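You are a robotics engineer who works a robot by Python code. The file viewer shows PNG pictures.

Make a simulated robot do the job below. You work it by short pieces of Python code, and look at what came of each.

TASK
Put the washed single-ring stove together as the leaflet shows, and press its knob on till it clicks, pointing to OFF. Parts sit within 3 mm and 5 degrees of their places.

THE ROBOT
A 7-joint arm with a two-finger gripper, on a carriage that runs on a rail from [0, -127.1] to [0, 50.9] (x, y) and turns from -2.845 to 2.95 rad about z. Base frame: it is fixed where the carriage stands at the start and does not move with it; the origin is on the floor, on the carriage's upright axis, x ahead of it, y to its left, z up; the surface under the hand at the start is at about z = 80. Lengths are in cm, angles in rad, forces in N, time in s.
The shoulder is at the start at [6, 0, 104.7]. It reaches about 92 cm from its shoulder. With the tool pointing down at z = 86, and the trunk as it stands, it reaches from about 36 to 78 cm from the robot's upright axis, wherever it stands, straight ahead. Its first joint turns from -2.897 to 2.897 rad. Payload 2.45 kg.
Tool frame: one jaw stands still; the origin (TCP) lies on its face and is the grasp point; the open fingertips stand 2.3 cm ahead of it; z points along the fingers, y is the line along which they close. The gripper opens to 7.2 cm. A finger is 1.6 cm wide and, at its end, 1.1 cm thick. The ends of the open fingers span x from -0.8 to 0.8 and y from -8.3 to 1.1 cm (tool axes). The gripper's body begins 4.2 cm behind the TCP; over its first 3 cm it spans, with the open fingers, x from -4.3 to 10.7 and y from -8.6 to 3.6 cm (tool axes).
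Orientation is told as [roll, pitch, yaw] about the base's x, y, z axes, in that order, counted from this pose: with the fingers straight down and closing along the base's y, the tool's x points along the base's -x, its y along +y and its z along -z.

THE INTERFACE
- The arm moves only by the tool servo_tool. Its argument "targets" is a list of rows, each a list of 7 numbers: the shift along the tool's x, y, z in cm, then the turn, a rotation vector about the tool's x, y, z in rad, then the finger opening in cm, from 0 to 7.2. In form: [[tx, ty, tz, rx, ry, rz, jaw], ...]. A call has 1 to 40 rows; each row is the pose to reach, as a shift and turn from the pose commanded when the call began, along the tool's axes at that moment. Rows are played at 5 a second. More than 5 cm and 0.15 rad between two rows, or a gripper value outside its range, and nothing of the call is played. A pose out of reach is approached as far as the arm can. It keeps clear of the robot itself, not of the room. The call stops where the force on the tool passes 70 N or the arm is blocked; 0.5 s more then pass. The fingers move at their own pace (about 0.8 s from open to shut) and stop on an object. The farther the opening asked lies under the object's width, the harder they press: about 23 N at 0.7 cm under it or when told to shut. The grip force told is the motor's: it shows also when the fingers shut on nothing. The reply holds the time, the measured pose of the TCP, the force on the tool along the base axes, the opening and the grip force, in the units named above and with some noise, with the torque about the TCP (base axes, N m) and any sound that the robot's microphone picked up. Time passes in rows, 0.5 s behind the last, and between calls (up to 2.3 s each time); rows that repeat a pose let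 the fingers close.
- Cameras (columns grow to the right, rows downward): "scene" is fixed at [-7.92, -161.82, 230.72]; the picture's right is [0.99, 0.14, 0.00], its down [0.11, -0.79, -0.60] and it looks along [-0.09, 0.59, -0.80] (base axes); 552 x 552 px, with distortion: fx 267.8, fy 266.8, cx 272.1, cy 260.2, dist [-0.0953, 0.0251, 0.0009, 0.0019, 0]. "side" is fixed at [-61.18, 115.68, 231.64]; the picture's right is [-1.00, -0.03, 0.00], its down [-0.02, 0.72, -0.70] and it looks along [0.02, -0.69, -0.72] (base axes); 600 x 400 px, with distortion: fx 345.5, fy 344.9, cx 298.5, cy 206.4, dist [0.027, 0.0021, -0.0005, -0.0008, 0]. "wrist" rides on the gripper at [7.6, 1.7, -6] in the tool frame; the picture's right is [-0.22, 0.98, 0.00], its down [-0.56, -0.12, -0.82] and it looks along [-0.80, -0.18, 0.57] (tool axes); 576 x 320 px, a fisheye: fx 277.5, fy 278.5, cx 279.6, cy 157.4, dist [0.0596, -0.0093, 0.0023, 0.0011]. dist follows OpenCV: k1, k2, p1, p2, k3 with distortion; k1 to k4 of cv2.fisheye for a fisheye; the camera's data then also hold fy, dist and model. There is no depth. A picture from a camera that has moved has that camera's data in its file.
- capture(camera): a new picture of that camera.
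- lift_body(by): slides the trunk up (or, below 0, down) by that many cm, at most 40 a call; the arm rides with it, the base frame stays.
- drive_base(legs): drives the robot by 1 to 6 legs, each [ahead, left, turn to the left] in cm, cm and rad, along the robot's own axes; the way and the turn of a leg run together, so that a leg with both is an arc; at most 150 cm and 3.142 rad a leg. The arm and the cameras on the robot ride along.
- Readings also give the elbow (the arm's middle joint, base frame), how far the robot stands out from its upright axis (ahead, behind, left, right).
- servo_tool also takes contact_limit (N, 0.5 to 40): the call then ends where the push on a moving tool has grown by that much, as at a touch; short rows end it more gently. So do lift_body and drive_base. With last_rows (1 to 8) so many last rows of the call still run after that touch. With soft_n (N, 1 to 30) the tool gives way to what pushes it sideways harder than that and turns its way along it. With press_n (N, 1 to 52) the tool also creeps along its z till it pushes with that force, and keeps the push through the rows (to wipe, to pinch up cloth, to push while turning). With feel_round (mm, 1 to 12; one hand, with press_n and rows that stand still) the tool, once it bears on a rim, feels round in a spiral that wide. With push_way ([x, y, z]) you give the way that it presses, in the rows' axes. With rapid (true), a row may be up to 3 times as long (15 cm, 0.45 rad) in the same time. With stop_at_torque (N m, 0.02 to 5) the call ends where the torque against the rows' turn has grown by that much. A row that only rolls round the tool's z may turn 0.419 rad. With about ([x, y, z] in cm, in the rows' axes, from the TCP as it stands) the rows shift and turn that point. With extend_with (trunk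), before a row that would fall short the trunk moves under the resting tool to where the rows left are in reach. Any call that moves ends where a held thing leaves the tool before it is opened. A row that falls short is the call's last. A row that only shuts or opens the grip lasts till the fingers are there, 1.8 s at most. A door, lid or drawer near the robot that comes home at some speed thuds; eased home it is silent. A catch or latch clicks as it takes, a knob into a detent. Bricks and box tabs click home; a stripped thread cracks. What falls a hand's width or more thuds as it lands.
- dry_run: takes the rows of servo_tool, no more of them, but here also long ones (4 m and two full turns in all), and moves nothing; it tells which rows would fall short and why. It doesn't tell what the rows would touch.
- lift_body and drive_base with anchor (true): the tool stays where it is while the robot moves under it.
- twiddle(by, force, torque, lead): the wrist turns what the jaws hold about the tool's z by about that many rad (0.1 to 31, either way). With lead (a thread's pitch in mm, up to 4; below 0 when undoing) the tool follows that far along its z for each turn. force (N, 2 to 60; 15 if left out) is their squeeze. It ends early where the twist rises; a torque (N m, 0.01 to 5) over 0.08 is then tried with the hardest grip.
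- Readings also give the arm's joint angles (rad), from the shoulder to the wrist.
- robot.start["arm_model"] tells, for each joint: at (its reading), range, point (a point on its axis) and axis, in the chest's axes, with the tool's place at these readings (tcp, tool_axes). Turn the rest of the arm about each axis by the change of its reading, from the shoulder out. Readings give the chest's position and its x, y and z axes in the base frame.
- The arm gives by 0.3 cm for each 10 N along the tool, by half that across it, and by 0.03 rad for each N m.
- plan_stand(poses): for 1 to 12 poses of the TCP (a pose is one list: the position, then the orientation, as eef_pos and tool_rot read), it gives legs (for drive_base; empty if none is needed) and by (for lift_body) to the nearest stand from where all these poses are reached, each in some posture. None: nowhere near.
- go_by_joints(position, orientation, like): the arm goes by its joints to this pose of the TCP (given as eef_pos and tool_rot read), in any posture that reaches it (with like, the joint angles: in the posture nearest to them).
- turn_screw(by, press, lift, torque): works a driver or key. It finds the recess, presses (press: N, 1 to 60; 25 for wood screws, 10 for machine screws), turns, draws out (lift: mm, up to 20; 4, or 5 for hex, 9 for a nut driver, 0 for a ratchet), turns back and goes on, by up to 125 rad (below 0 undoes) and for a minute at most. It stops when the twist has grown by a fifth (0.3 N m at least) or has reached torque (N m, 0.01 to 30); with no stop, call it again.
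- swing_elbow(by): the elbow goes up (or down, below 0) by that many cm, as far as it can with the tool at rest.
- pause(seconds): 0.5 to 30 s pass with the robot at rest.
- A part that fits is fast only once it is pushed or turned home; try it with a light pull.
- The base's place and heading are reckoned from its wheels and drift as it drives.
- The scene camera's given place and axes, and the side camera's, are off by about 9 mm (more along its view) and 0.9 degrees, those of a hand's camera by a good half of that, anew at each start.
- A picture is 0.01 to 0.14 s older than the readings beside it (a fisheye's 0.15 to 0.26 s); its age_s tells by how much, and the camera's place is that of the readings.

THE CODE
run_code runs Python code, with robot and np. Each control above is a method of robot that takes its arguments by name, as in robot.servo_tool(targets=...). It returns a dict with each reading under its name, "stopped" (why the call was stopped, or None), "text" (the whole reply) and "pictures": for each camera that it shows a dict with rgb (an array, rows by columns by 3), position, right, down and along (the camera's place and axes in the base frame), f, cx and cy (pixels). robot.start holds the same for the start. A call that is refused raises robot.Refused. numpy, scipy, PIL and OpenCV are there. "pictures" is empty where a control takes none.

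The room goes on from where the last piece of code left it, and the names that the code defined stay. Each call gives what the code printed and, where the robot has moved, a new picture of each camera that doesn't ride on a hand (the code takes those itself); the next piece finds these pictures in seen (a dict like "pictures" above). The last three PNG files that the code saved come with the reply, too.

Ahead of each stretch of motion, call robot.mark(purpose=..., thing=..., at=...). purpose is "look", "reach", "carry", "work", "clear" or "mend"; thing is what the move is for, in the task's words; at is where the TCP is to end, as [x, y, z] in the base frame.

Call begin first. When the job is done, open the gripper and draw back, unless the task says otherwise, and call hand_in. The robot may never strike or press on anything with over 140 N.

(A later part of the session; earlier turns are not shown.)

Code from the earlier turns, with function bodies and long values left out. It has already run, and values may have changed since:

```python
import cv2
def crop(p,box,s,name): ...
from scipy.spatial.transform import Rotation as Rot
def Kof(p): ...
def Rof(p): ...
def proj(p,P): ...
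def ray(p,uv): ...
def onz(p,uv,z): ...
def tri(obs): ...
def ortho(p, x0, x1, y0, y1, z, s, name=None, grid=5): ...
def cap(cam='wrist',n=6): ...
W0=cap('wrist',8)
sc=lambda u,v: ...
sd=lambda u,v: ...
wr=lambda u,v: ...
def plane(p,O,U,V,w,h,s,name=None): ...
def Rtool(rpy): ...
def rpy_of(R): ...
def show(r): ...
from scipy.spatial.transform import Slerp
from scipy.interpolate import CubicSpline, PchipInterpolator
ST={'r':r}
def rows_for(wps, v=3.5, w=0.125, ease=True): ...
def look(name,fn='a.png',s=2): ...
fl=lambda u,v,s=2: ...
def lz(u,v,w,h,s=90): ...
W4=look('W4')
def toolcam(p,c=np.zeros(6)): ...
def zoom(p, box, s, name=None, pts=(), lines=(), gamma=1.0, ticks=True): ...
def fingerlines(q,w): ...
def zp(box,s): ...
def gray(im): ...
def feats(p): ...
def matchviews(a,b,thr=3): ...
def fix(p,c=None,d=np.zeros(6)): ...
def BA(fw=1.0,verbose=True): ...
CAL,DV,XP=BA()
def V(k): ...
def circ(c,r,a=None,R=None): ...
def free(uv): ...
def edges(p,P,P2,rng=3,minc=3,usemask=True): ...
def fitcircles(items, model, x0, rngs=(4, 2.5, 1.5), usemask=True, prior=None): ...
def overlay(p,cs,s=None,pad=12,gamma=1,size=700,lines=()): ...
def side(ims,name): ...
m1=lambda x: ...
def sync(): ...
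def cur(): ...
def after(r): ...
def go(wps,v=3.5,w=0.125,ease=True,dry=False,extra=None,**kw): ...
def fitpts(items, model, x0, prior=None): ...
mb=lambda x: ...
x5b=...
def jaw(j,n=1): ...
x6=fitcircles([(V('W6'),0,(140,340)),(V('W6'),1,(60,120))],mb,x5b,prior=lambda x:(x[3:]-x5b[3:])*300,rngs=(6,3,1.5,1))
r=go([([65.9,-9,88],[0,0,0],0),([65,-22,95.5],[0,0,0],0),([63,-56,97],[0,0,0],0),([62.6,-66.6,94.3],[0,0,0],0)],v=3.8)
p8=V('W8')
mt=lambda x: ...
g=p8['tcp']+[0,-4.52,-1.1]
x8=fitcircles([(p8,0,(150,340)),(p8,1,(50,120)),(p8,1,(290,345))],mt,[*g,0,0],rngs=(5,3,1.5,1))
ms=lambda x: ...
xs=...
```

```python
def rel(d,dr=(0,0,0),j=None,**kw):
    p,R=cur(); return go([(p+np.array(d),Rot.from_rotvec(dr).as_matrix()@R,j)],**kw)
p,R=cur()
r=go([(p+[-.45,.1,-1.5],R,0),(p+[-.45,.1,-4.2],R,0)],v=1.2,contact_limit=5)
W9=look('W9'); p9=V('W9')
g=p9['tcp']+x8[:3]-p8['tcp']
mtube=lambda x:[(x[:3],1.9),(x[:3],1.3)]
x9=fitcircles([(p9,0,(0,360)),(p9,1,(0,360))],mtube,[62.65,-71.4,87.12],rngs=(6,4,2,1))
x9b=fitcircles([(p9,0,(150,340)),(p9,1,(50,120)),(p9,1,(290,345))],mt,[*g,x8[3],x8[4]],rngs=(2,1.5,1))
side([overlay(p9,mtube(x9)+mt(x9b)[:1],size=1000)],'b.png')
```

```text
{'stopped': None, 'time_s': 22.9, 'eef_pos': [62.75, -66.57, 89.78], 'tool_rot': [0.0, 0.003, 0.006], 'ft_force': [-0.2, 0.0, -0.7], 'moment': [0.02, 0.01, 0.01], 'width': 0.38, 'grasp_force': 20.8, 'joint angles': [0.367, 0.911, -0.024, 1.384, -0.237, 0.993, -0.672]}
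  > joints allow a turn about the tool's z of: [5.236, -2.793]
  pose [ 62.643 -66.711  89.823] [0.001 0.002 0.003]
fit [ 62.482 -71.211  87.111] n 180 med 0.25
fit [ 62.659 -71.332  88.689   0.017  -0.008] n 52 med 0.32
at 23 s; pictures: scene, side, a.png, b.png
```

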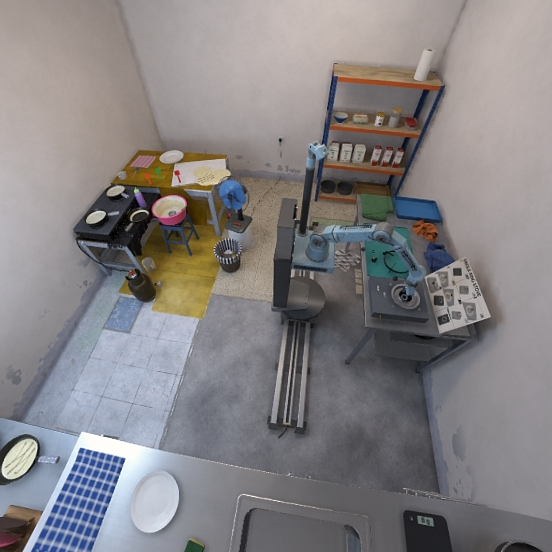

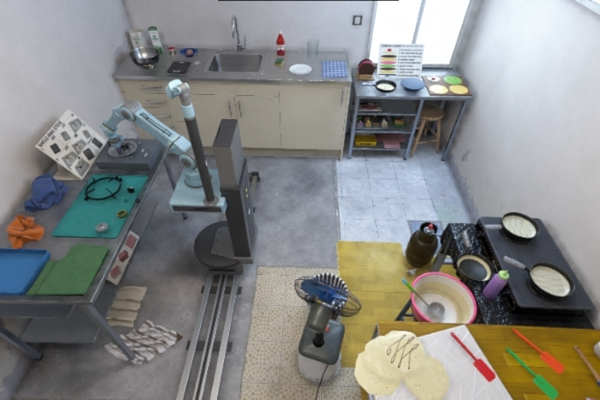

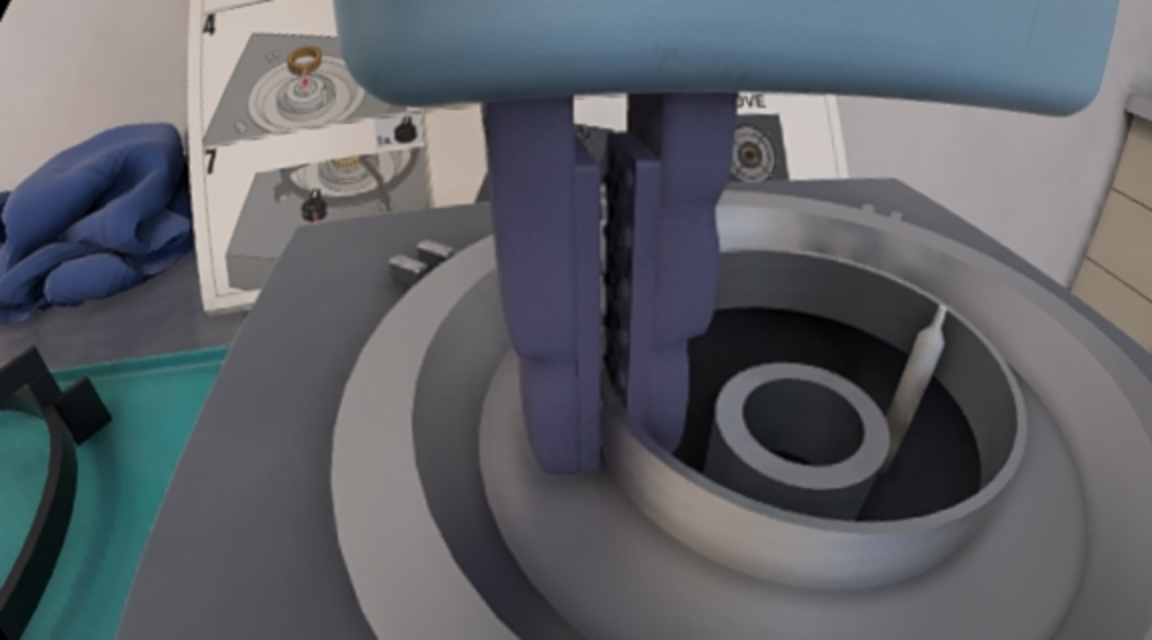

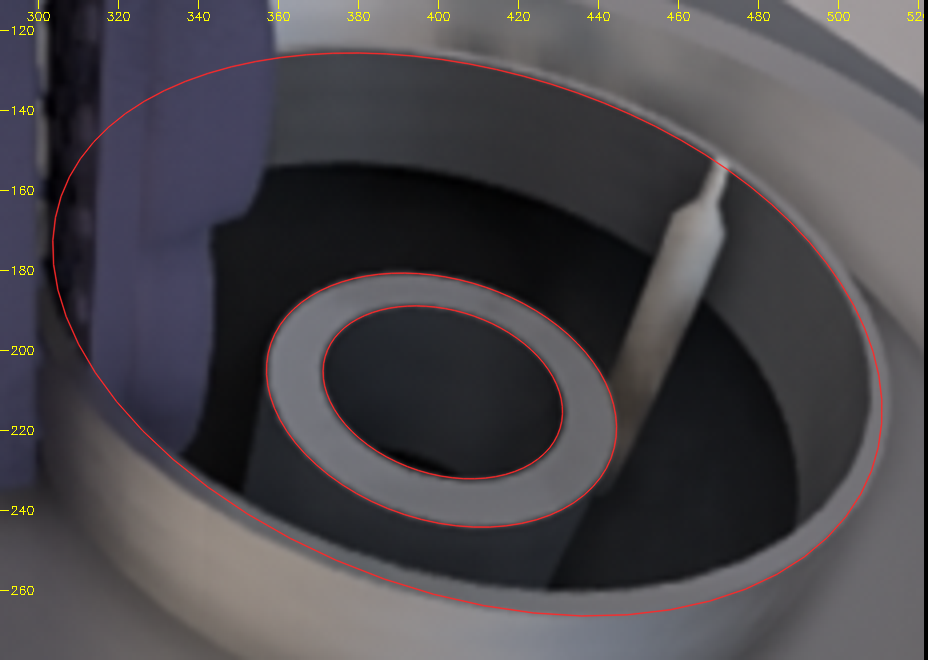

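```python
xx=fitpts([(p9,0,[fl(*a) for a in [(740,252),(850,264),(980,341),(1016,420),(985,488),(870,521),(760,504),(680,458)]]),(p9,1,[fl(*a) for a in [(440,267),(360,355),(332,470),(345,570),(371,630),(760,193),(950,236),(1100,328)]])],mt,x9b)
x9b=fitcircles([(p9,0,(150,340)),(p9,1,(50,120)),(p9,1,(290,345))],mt,xx,rngs=(1.5,1))
d=x9[:2]-x9b[:2]; print(d, x9b[:3]-p9['tcp'])
assert np.abs(d).max()<.5
p,R=cur()
r=go([(p+[d[0],d[1],-.5],R,0),(p+[d[0],d[1],-1.8],R,0)],v=.3,contact_limit=4,ease=False)
W10=look('W10'); p10=V('W10')
x10=fitcircles([(p10,0,(0,360)),(p10,1,(0,360))],mtube,x9,rngs=(6,4,2,1))
x10b=fitcircles([(p10,0,(150,340)),(p10,1,(50,120)),(p10,1,(290,345))],mt,[*(x9b[:3]-p9['tcp']+p10['tcp']),*x9b[3:]],rngs=(2,1.5,1))
side([overlay(p10,mtube(x10)+mt(x10b),size=1400)],'b.png')
```

```text
pts [ 62.851 -71.281  88.703   0.005   0.01 ] rms 0.6
fit [ 62.848 -71.296  88.7     0.009   0.008] n 63 med 0.11
[-0.365  0.085] [ 0.205 -4.584 -1.123]
{'stopped': "stopped in row 7: the force on the tool changed by as much as was asked; the commanded pose now lies on the row's line, as far along as the tool got", 'time_s': 24.8, 'eef_pos': [62.29, -66.42, 88.78], 'tool_rot': [-0.002, -0.004, 0.004], 'ft_force': [0.6, 0.0, -0.4], 'moment': [0.04, -0.07, 0.01], 'width': 0.38, 'grasp_force': 21.2, 'joint angles': [0.367, 0.915, -0.023, 1.414, -0.225, 0.946, -0.656]}
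  > joints allow a turn about the tool's z of: [5.236, -2.793]
  > stopped in row 7: the force on the tool changed by as much as was asked; the commanded pose now lies on the row's line, as far along as the tool got
  pose [ 62.366 -66.541  88.811] [-0.001 -0.004  0.002]
fit [ 62.615 -71.211  87.387] n 168 med 0.25
fit [ 62.57  -71.125  87.712   0.003   0.   ] n 64 med 0.12
at 25 s; pictures: scene, side, a.png, b.png
```

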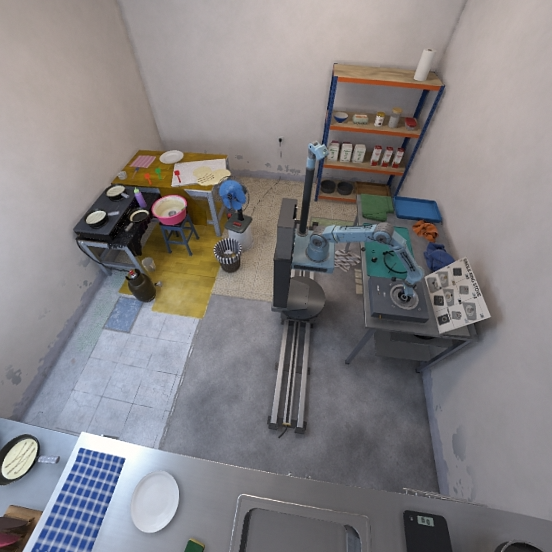

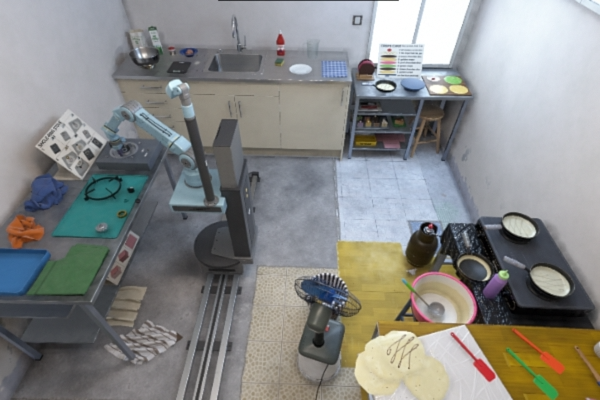

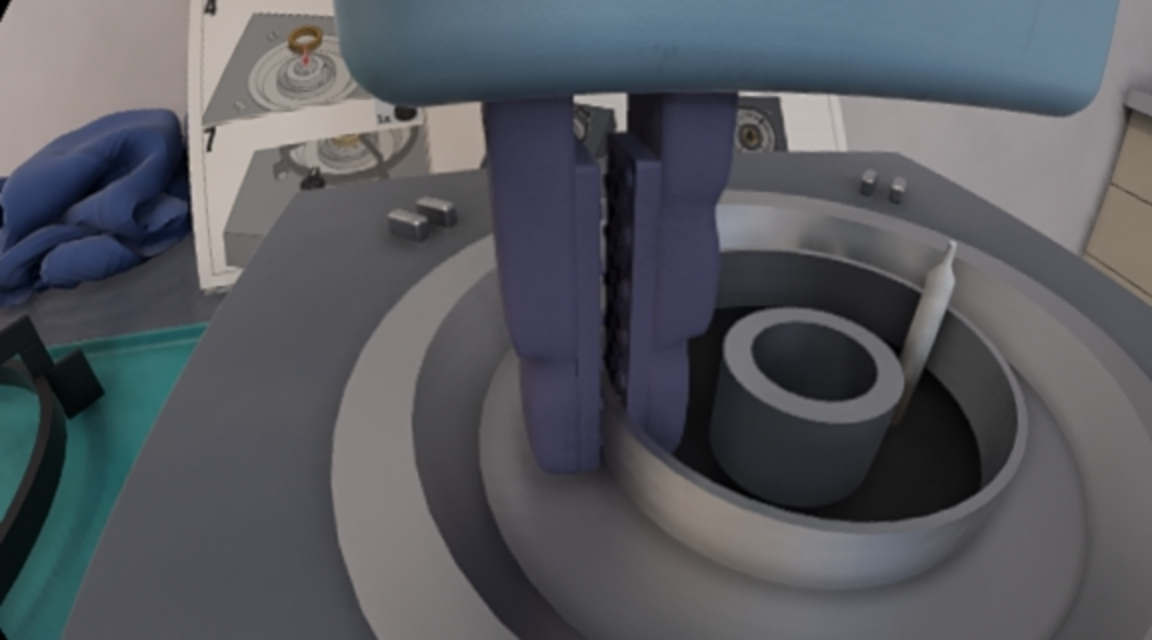

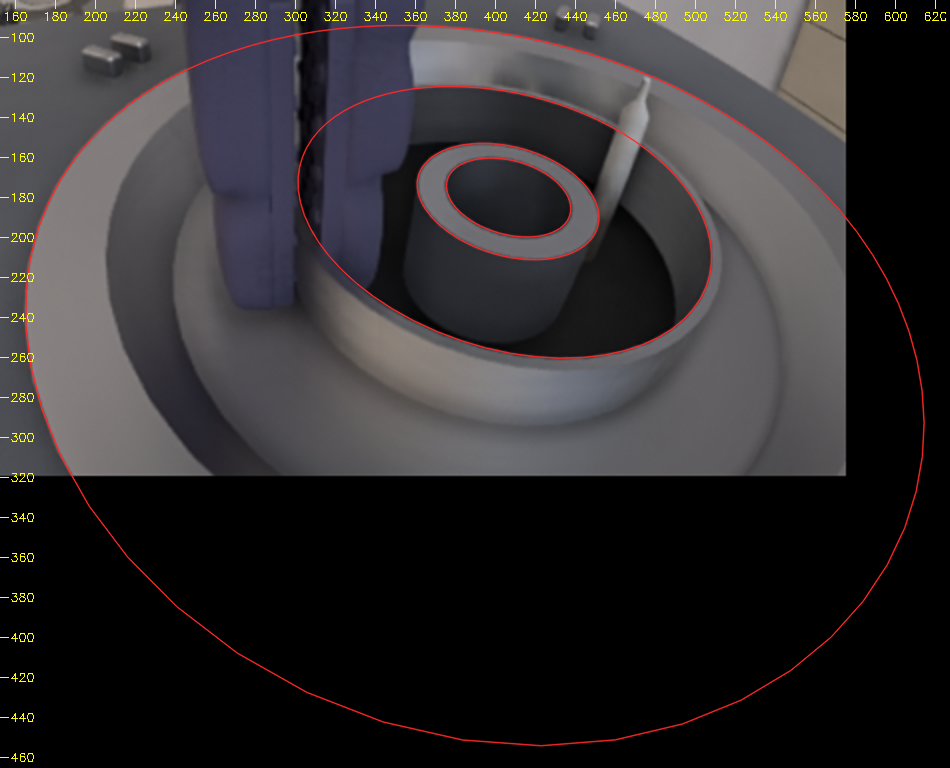

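```python
side([zoom(W4,(240,235,360,320),8),zoom(W0,(150,285,220,320),9)],'a.png')
Xb=tri([(V('W4'),fl(603,551)),(V('W0'),wr(789,7))]);print(Xb)
mtop=lambda x:[(x[:3],x[3]),(x[:3],x[4])]
xt=fitcircles([(V('W4'),0,(0,360)),(V('W4'),1,(0,360))],mtop,[*Xb[0],1.1,.66],rngs=(3,2,1),prior=lambda x:(x[2]-Xb[0][2])*100)
xd=fitpts([(V('W4'),0,[fl(*a) for a in [(507,585),(530,526),(570,506),(640,509),(685,547),(697,587)]])],lambda x:[([xt[0],xt[1],x[0]],x[1])],[82,3.2])
xd=fitcircles([(V('W4'),0,(10,90)),(V('W4'),0,(260,335))],lambda x:[([xt[0],x[2],x[0]],x[1])],[*xd,xt[1]],rngs=(2,1))
side([overlay(V('W4'),mtop(xt)+[([xt[0],xd[2],xd[0]],xd[1])],size=900)],'b.png')
print(onz(V('W4'),[fl(584,504),fl(611,503),fl(585,513),fl(611,511)],xd[0]))
```

```text
(array([51.848, -6.721, 84.248]), [array([-0.5, -1.2]), array([0.2, 0.5])])
fit [51.913 -6.689 84.248  1.07   0.615] n 181 med 0.12
pts [82.874  3.002] rms 0.69
fit [82.836  3.006 -6.67 ] n 39 med 0.11
[[54.893 -6.719 82.836]
 [54.728 -7.657 82.836]
 [54.497 -6.673 82.836]
 [54.384 -7.574 82.836]]
at 25 s; pictures: a.png, b.png
```

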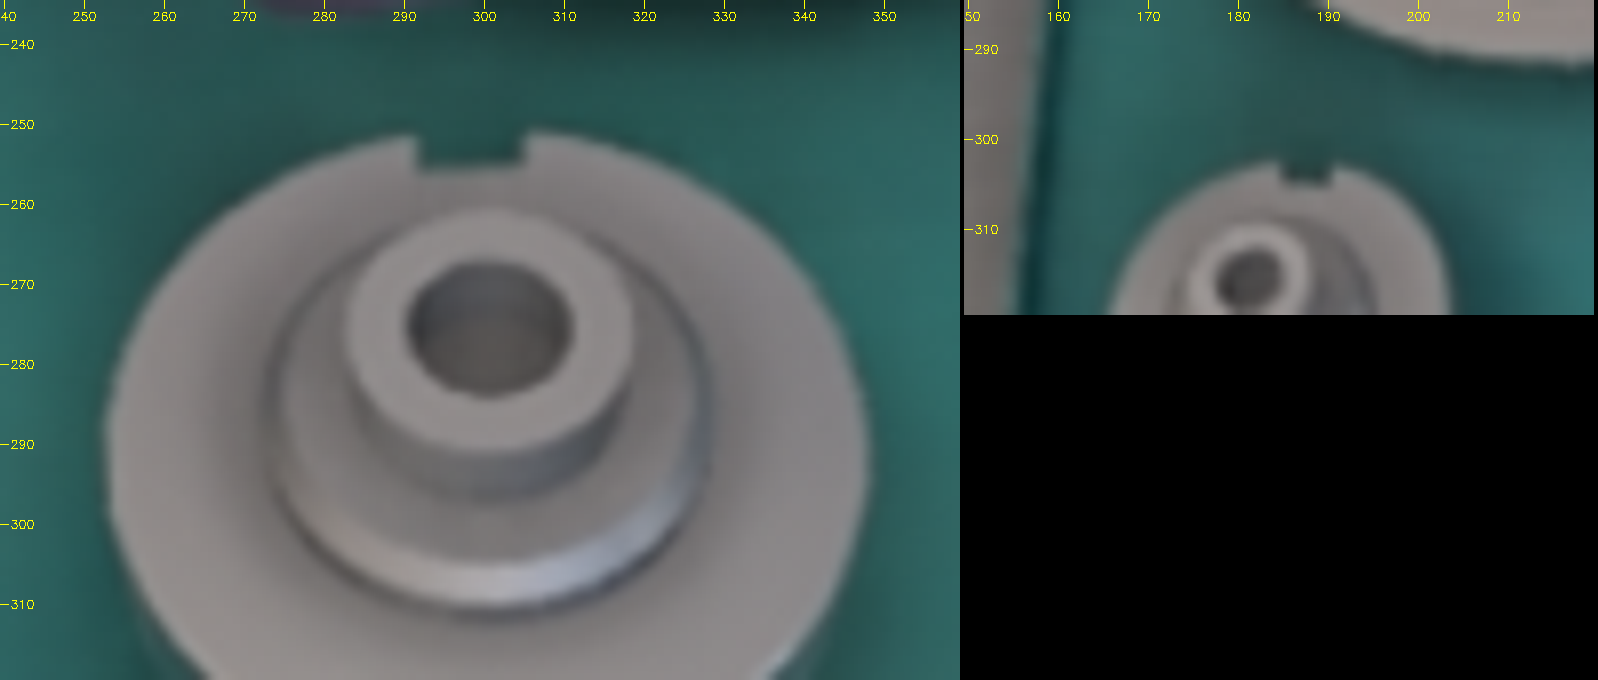

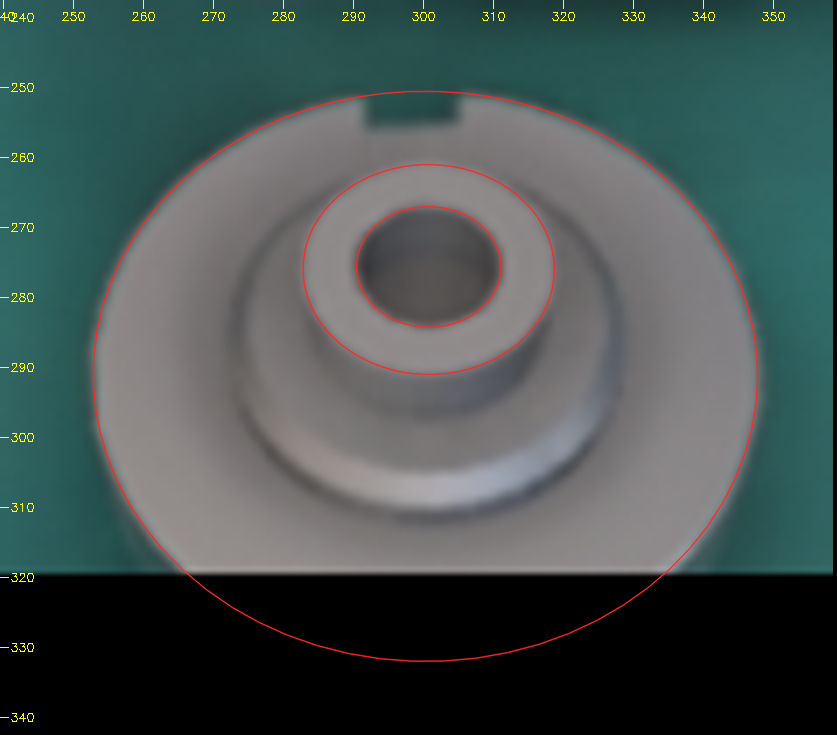

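```python
p,R=cur()
robot.mark(purpose='clear',thing='drip bowl',at=(p+[0,.3,6]).tolist())
r=robot.servo_tool(targets=[[0,.05,0,0,0,0,1.2],[0,.25,0,0,0,0,1.2],[0,.3,-.4,0,0,0,1.2],[0,.3,-1.5,0,0,0,1.2],[0.3,.4,-3.2,0,0,0,1.2],[1,.8,-4.8,0,0,0,1.2]]); ST['jaw']=1.2; after(r)
W11=look('W11','b.png')
robot.mark(purpose='reach',thing='burner base',at=[52.5,-3.6,84.1])
p,R=cur()
r=go([(p+[-1,7,2.5],[0,0,0],2.5),([51,-14,93.5],[0,0,-.15],7.2),([49.5,-3.0,87.6],[0,0,-.175],7.2)],v=4.2)
W12=look('W12')
```

```text
{'stopped': None, 'time_s': 26.6, 'eef_pos': [61.47, -65.69, 93.52], 'tool_rot': [0.002, 0.002, 0.004], 'ft_force': [-0.5, 0.4, 0.3], 'moment': [0.0, -0.01, 0.02], 'width': 1.17, 'grasp_force': 0.0, 'joint angles': [0.358, 0.824, -0.026, 1.44, -0.25, 1.03, -0.675]}
  > joints allow a turn about the tool's z of: [5.411, -2.793]
  pose [ 61.388 -65.767  93.496] [0.002 0.003 0.003]
{'stopped': None, 'time_s': 30.6, 'eef_pos': [49.0, -2.96, 87.72], 'tool_rot': [-0.005, 0.004, -0.171], 'ft_force': [-0.1, -0.2, 0.5], 'moment': [-0.01, -0.02, -0.07], 'width': 7.18, 'grasp_force': 0.0, 'joint angles': [-0.817, 0.909, -0.094, 1.471, -0.129, 0.899, 0.614]}
  > joints allow a turn about the tool's z of: [4.014, -4.189]
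  pose [49.073 -3.053 87.729] [-0.006  0.004 -0.174]
at 31 s; pictures: scene, side, b.png, a.png
```

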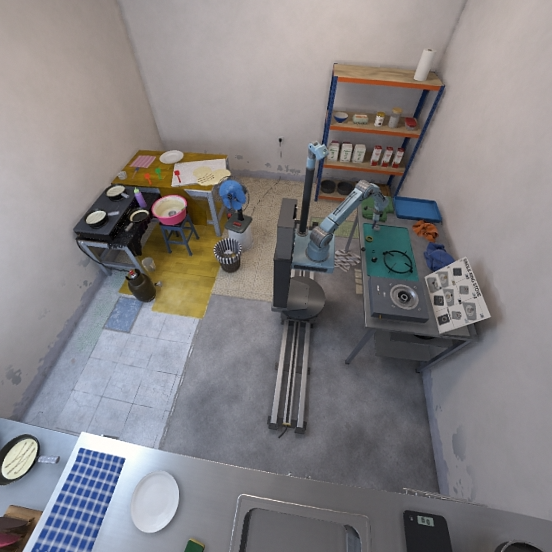

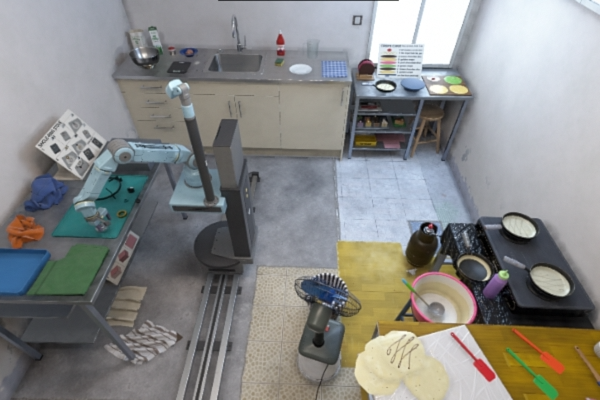

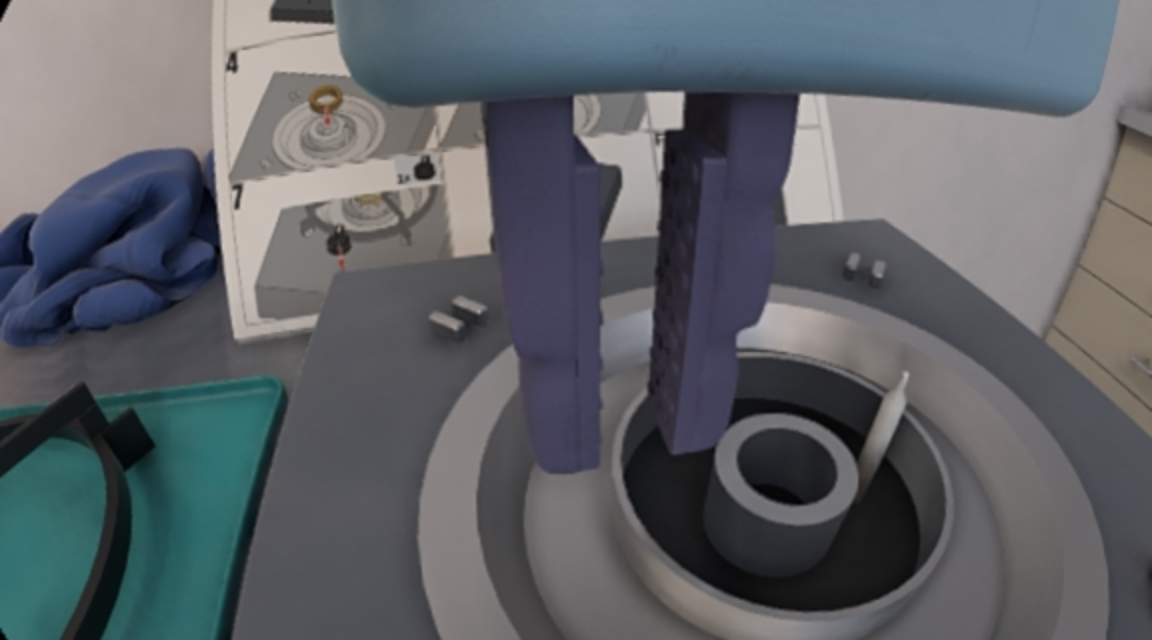

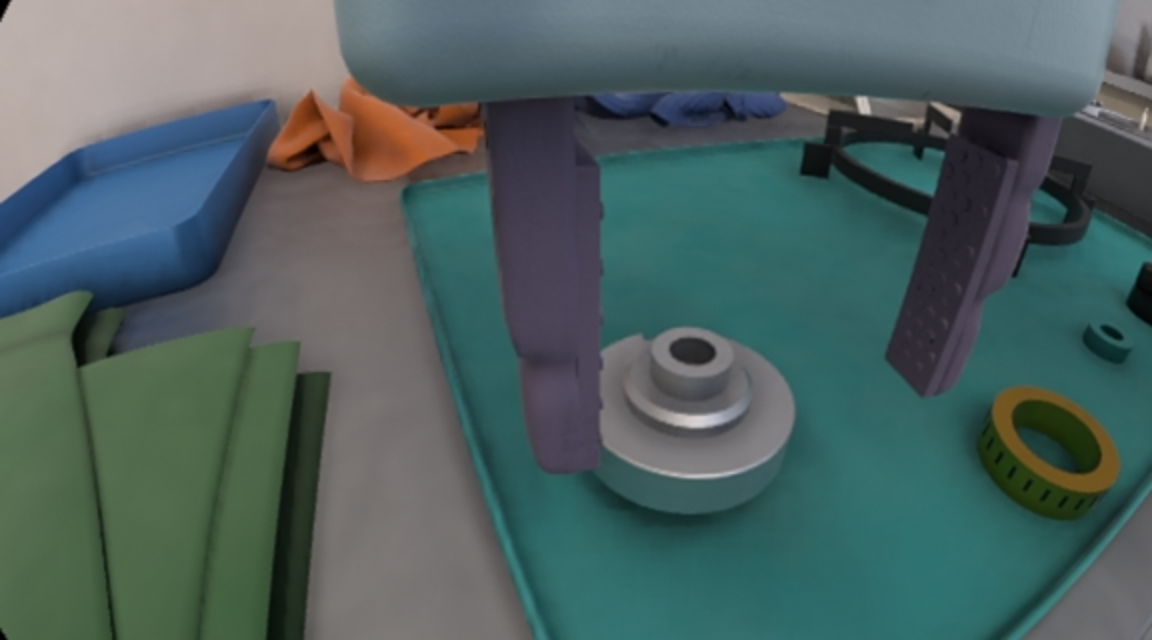

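```python
p11=V('W11'); p12=V('W12')
x11=fitcircles([(p11,0,(150,360)),(p11,1,(0,360))],mtube,x9,rngs=(6,4,2,1))
x11b=fitcircles([(p11,0,(80,340)),(p11,1,(50,110)),(p11,1,(280,345))],mt,[*(x11+[0,0.05,.33]),0,0],rngs=(2,1.5,1))
mbase=lambda x:[(x[:3],x[3]),(x[:3]+[0,0,x[4]],x[5]),(x[:3]+[0,0,x[4]],x[6]),(x[:3]-[0,0,x[7]],x[3])]
xB=fitpts([(p12,0,[fl(*a) for a in [(610,346),(760,355),(794,410),(760,462),(690,476),(620,459)]]),(p12,1,[fl(*a) for a in [(651,352),(690,327),(733,353),(693,377)]]),(p12,2,[fl(*a) for a in [(669,350),(692,337),(716,352),(693,365)]]),(p12,3,[fl(*a) for a in [(620,494),(690,513),(750,497)]])],mbase,[51.9,-6.7,82.8,3,1.4,1.07,.615,1.6],prior=lambda x:[(x[3]-3.0)*100])
xB=fitcircles([(p12,0,(130,310)),(p12,1,(0,360)),(p12,2,(0,360)),(p12,3,(120,220))],mbase,xB,rngs=(1.5,1),prior=lambda x:(x[3]-3.0)*1000)
xB2=fitcircles([(p12,0,(130,310)),(p12,1,(0,360)),(p12,2,(0,360)),(p12,3,(120,220)),(V('W4'),0,(10,90)),(V('W4'),0,(260,335)),(V('W4'),1,(0,360)),(V('W4'),2,(0,360))],mbase,xB,rngs=(3,1.5,1))
side([overlay(p12,mbase(xB),size=800),zoom(p12,(480,150,576,270),7,gamma=.7)],'a.png')
side([overlay(p11,mtube(x11)+mt(x11b),size=1200)],'b.png')
```

```text
fit [ 62.081 -70.946  88.199] n 143 med 0.13
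fit [ 62.087 -70.92   88.399   0.001   0.003] n 86 med 0.12
pts [51.922 -7.031 82.859  3.     1.463  1.076  0.612  1.394] rms 0.31
fit [51.848 -7.001 82.908  3.     1.466  1.061  0.598  1.386] n 250 med 0.12
fit [51.661 -6.869 83.105  2.94   1.439  1.041  0.586  1.359] n 314 med 0.12
at 31 s; pictures: a.png, b.png
```

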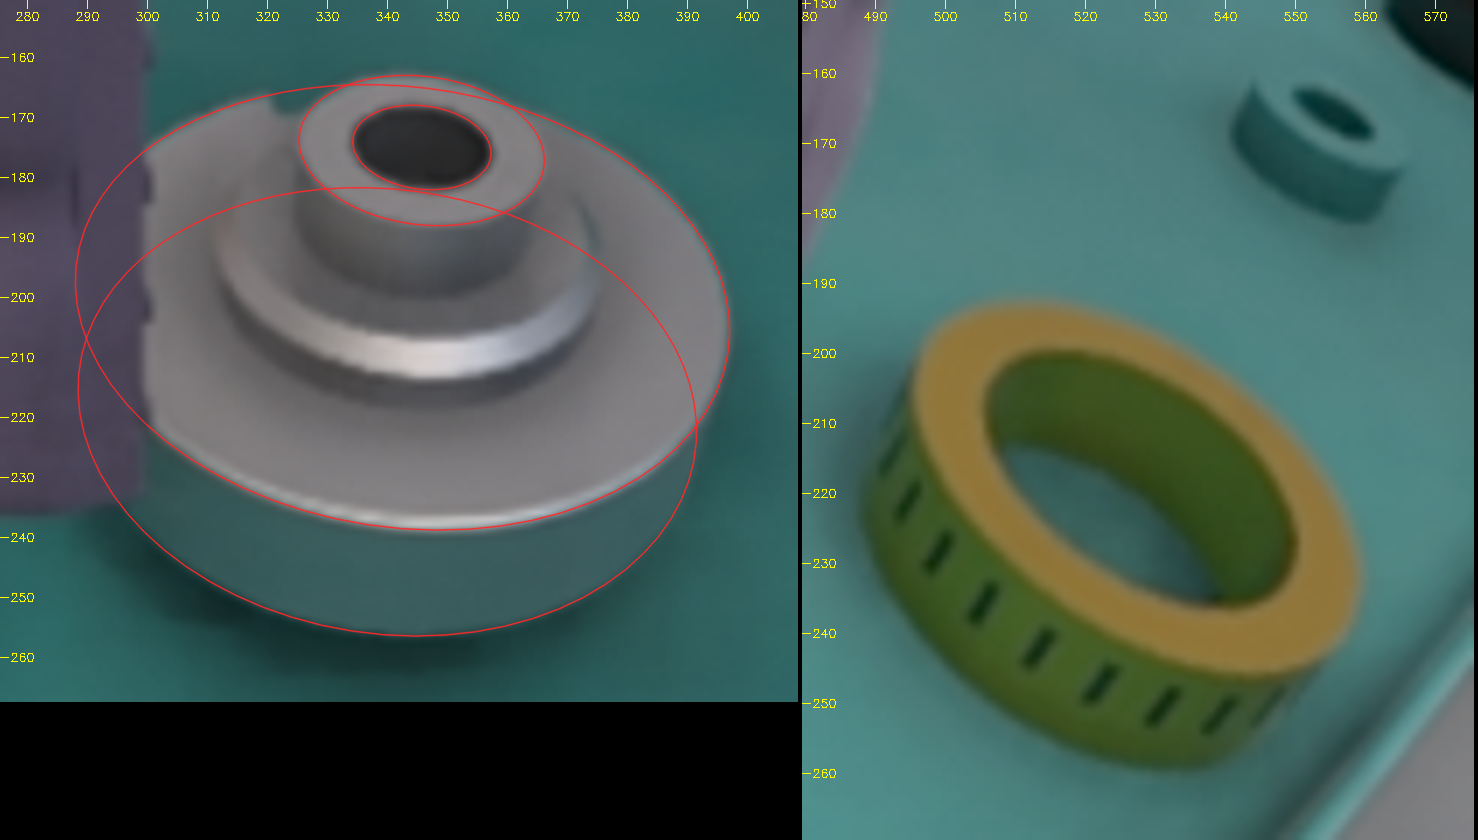

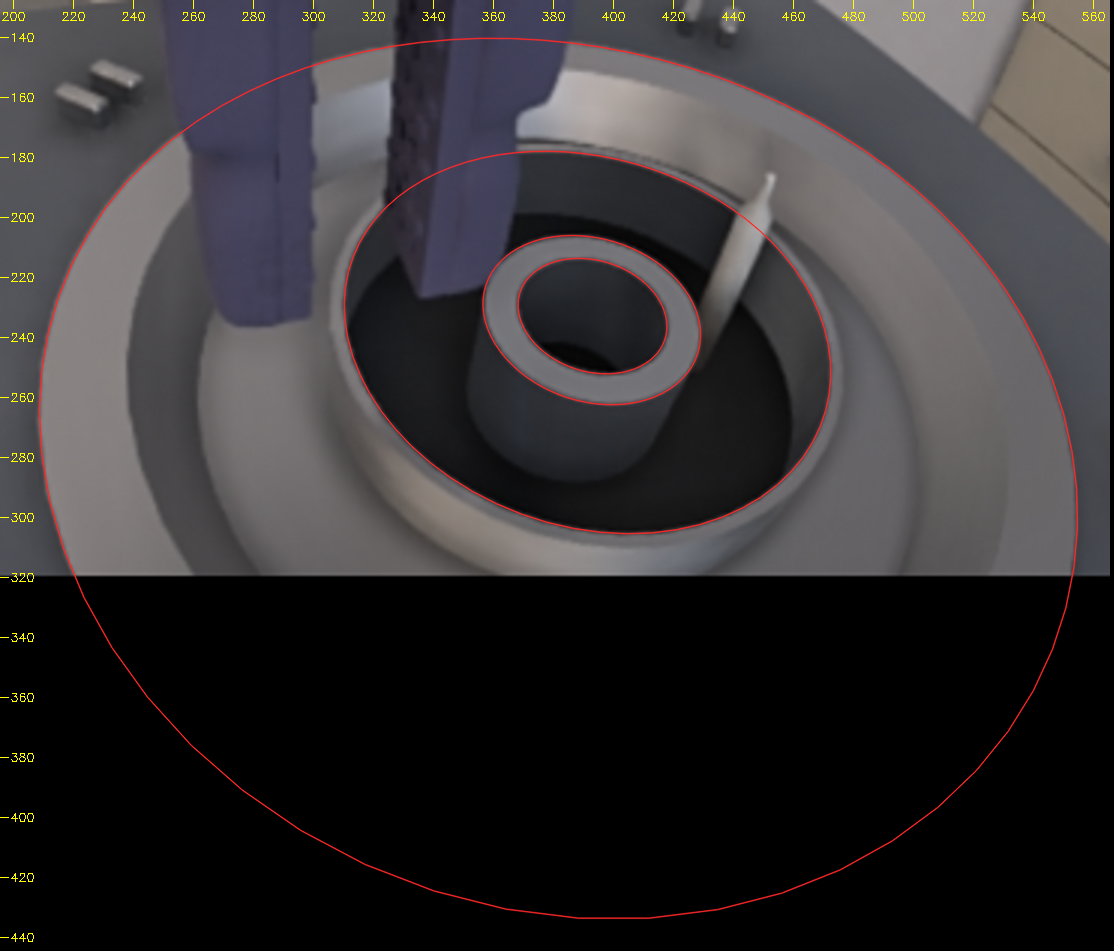

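```python
def fb(p): return fitcircles([(p,0,(130,310)),(p,1,(0,360)),(p,2,(0,360)),(p,3,(120,220))],mbase,xB,rngs=(6,4,3,1.5,1),prior=lambda x:(x[3:]-xB[3:])*1000)
q=fix(cap()); print(q['tcp'],q['age_s']); fb(q)
r=robot.pause(seconds=.5); after(r)
W13=look('W13',None); q=V('W13'); print(q['tcp'],q['age_s']); xB13=fb(q)
```

```text
[49.073 -3.053 87.729] 0.242
fit [51.847 -7.    82.91   3.     1.466  1.061  0.598  1.386] n 254 med 0.12
{'stopped': None, 'time_s': 31.1, 'eef_pos': [49.01, -2.98, 87.75], 'tool_rot': [-0.003, 0.004, -0.171], 'ft_force': [0.8, -0.6, 0.1], 'moment': [0.0, -0.07, -0.01], 'width': 7.18, 'grasp_force': 0.0, 'joint angles': [-0.817, 0.909, -0.093, 1.473, -0.129, 0.897, 0.614]}
  > mean force: [-0.03, 0.29, -0.32]
  pose [49.084 -3.077 87.748] [-0.005  0.004 -0.174]
[49.084 -3.077 87.748] 0.218
fit [51.917 -7.199 82.998  3.     1.466  1.061  0.598  1.386] n 254 med 0.12
at 31 s; pictures: scene, side
```

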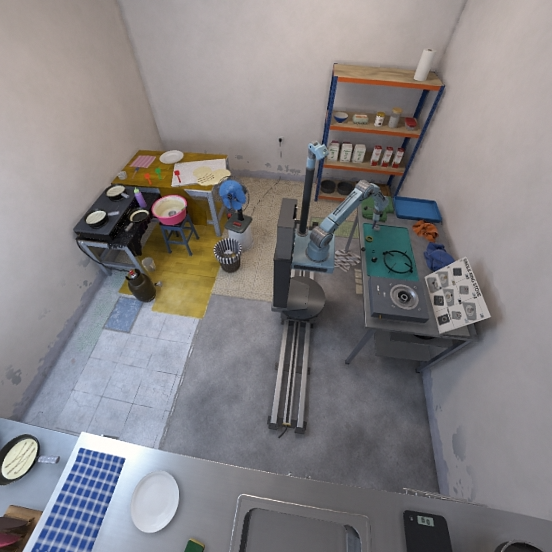

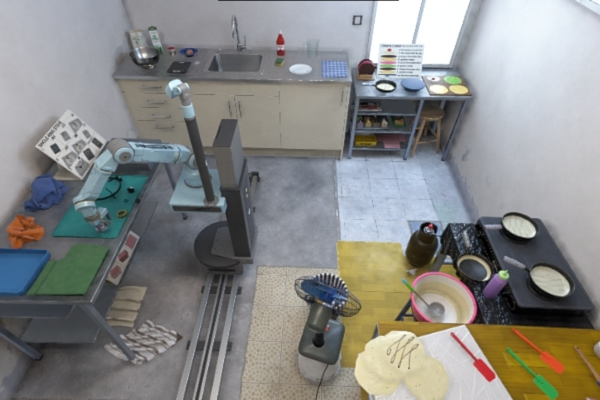

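```python
def rows_for(wps,v=3.5,w=0.125,ease=True):
    p0,Ra=cur(); j0=ST.get('jaw',7.2)
    P=[p0];Rs=[Ra];J=[j0]
    for p,R,j in wps:
        P.append(np.array(p,float)); R=np.array(R,float); Rs.append(R if R.shape==(3,3) else Rtool(R)); J.append(J[-1] if j is None else j)
    T=[0]
    for i in range(1,len(P)):
        a=Rot.from_matrix(Rs[i-1].T@Rs[i]).magnitude()
        T.append(T[-1]+max(np.linalg.norm(P[i]-P[i-1])/(v[i-1] if np.ndim(v) else v),a/w,0.3))
    T=np.array(T); sp=PchipInterpolator(T,np.array(P)); sl=Slerp(T,Rot.from_matrix(Rs))
    n=max(1,int(np.ceil(T[-1])))+(2 if ease else 0)
    while True:
        wt=np.ones(n)
        if ease:
            wt[-1]=.02; wt[-2]=.35
            if n>=4: wt[0]=.45
            if n>=6: wt[1]=.85; wt[-3]=.7
        ts=np.minimum(np.cumsum(wt)/wt.sum()*T[-1],T[-1])
        pp=sp(ts); RR=sl(ts).as_matrix()
        rv=np.array([Rot.from_matrix(Ra.T@x).as_rotvec() for x in RR])
        rows=np.c_[(pp-p0)@Ra,rv,np.interp(ts,T,J)]
        d=np.diff(np.vstack([np.zeros(7),rows]),axis=0)
        if np.linalg.norm(d[:,:3],axis=1).max()<4.9 and np.linalg.norm(d[:,3:6],axis=1).max()<0.147: break
        n+=1
        if n>60: raise Exception('too long')
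    return rows
def ydir(yaw): return np.array([-np.sin(yaw),np.cos(yaw),0])
def xdir(yaw): return np.array([np.cos(yaw),np.sin(yaw),0])
Z=np.array([0,0,1.])
c=np.array([xB13[0],xB13[1],0]); yaw=-.52
robot.mark(purpose='reach',thing='burner base',at=(c+3.3*ydir(yaw)+84.5*Z).tolist())
r=go([(c+3.55*ydir(yaw)+86.6*Z,[0,0,yaw],7.2),(c+3.5*ydir(yaw)+85.3*Z,[0,0,yaw],7.2),(c+3.35*ydir(yaw)+84.5*Z,[0,0,yaw],7.2)],v=[1.6,.8,.6])
W14=look('W14'); p14=V('W14')
def mk_mask(w):
    M=np.full((640,1152),255,np.uint8)
    cv2.fillPoly(M,[np.array([(325,0),(335,70),(390,115),(475,115),(500,360),(530,485),(612,485),(615,105),(950,115),(1072,125),(1110,105),(1130,0)])],0)
    t=toolcam(W0,CAL); P=np.array([[x,-w-y,z] for x in (-.9,.9) for y,z in [(-.15,2.45),(1.15,2.45),(1.6,0),(1.7,-4),(-.15,-4)]])
    uv=proj(t,P); h=cv2.convexHull(np.c_[(575-uv[:,0])*2,(319-uv[:,1])*2].astype(np.int32)); cv2.fillPoly(M,[h],0); return M
MASK=mk_mask(7.2)
xB14=fitcircles([(p14,0,(110,300)),(p14,1,(0,360)),(p14,2,(0,360)),(p14,3,(110,200))],mbase,xB13,rngs=(6,4,3,1.5,1),prior=lambda x:(x[3:4]-3)*1000)
side([overlay(p14,mbase(xB14),size=1000)],'b.png'); print((xB14[:3]-p14['tcp'])@p14['Rt'])
```

```text
{'stopped': None, 'time_s': 32.9, 'eef_pos': [53.69, -4.09, 84.55], 'tool_rot': [0.003, 0.0, -0.515], 'ft_force': [-0.5, 0.3, -0.5], 'moment': [0.0, 0.02, 0.03], 'width': 7.18, 'grasp_force': 0.0, 'joint angles': [-0.791, 1.018, -0.171, 1.347, -0.035, 0.922, 0.822]}
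  > joints allow a turn about the tool's z of: [3.665, -4.363]
  pose [53.709 -4.206 84.512] [ 0.003  0.    -0.516]
fit [51.88  -7.162 82.888  3.     1.441  1.059  0.606  1.406] n 237 med 0.12
[ 0.131 -3.478  1.615]
at 33 s; pictures: scene, side, a.png, b.png
```

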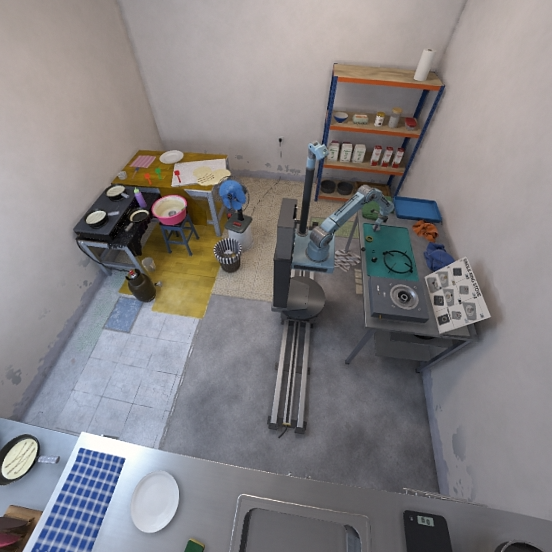

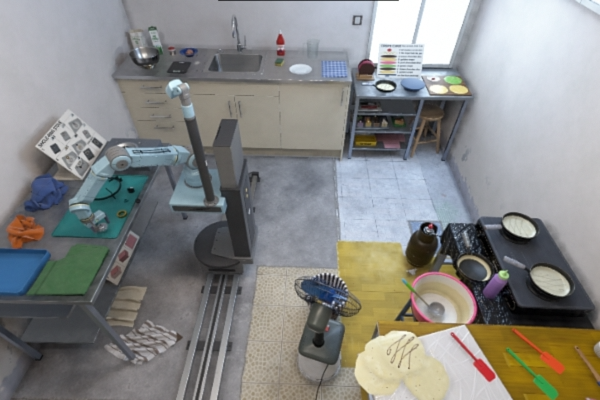

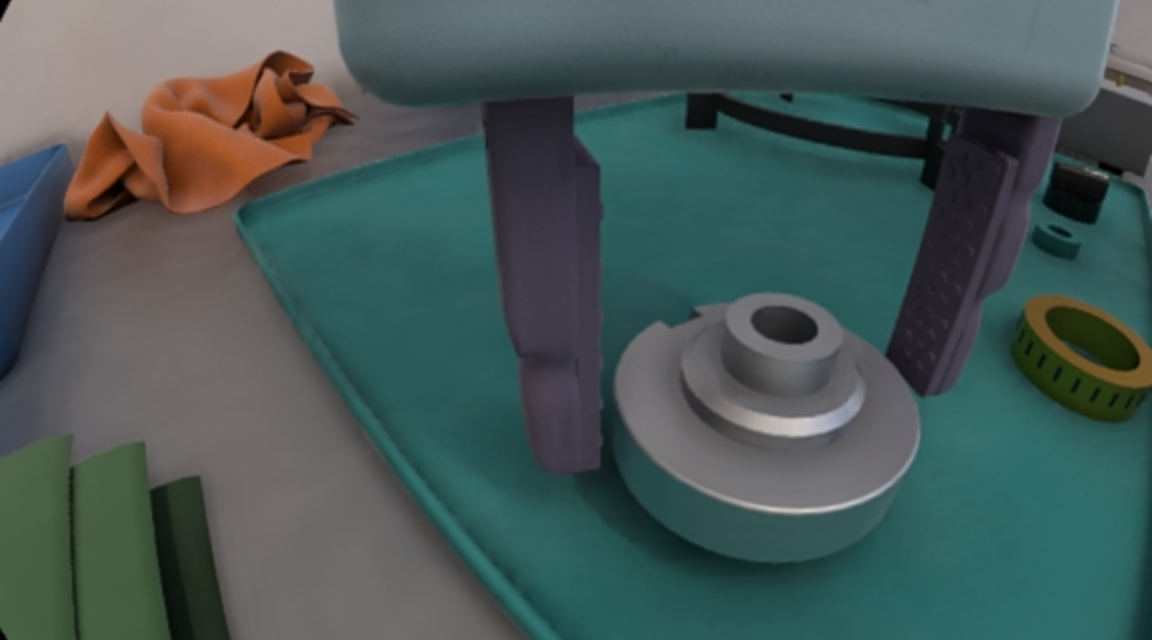

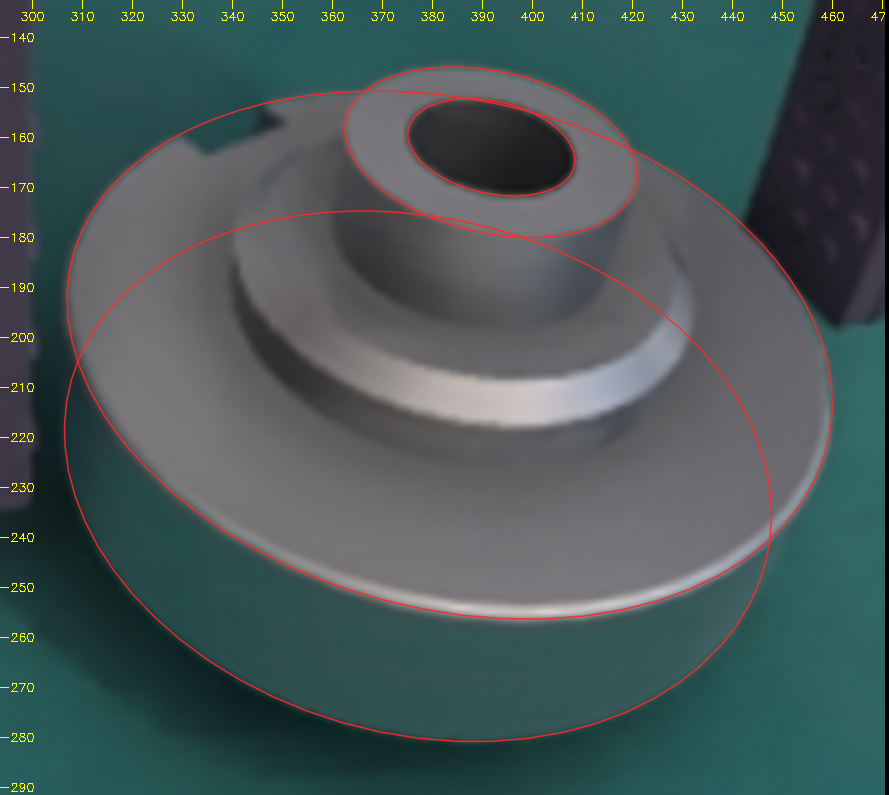

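```python
def raw(rows,**kw):
    r=robot.servo_tool(targets=[list(map(float,x)) for x in rows],**kw); ST['jaw']=rows[-1][6]; return after(r)
raw([[.08,-.3,.12,0,0,0,6.8],[.1,-.39,.15,0,0,0,6.3],[.1,-.39,.15,0,0,0,5.8],[.1,-.39,.15,0,0,0,5.1]])
W15=look('W15'); p15=V('W15'); MASK=mk_mask(6.0)
xB15=fitcircles([(p15,0,(110,300)),(p15,1,(0,360)),(p15,2,(0,360)),(p15,3,(110,200))],mbase,xB14,rngs=(6,4,3,1.5,1),prior=lambda x:(x[3:4]-3)*1000)
side([overlay(p15,mbase(xB15),size=1000)],'b.png'); print((xB15[:3]-p15['tcp'])@p15['Rt'])
```

```text
{'stopped': None, 'time_s': 34.2, 'eef_pos': [53.35, -4.47, 84.46], 'tool_rot': [0.003, 0.0, -0.515], 'ft_force': [0.1, 0.2, -0.6], 'moment': [-0.01, -0.03, -0.02], 'width': 5.88, 'grasp_force': 21.1, 'joint angles': [-0.789, 1.012, -0.169, 1.37, -0.03, 0.902, 0.824]}
  > mean force: [-0.05, -0.23, -0.01]
  > joints allow a turn about the tool's z of: [3.665, -4.363]
  pose [53.425 -4.41  84.314] [ 0.004  0.001 -0.516]
fit [51.89  -7.038 83.003  3.     1.438  1.057  0.605  1.408] n 231 med 0.12
[ 0.035 -3.048  1.3  ]
at 34 s; pictures: scene, side, a.png, b.png
```

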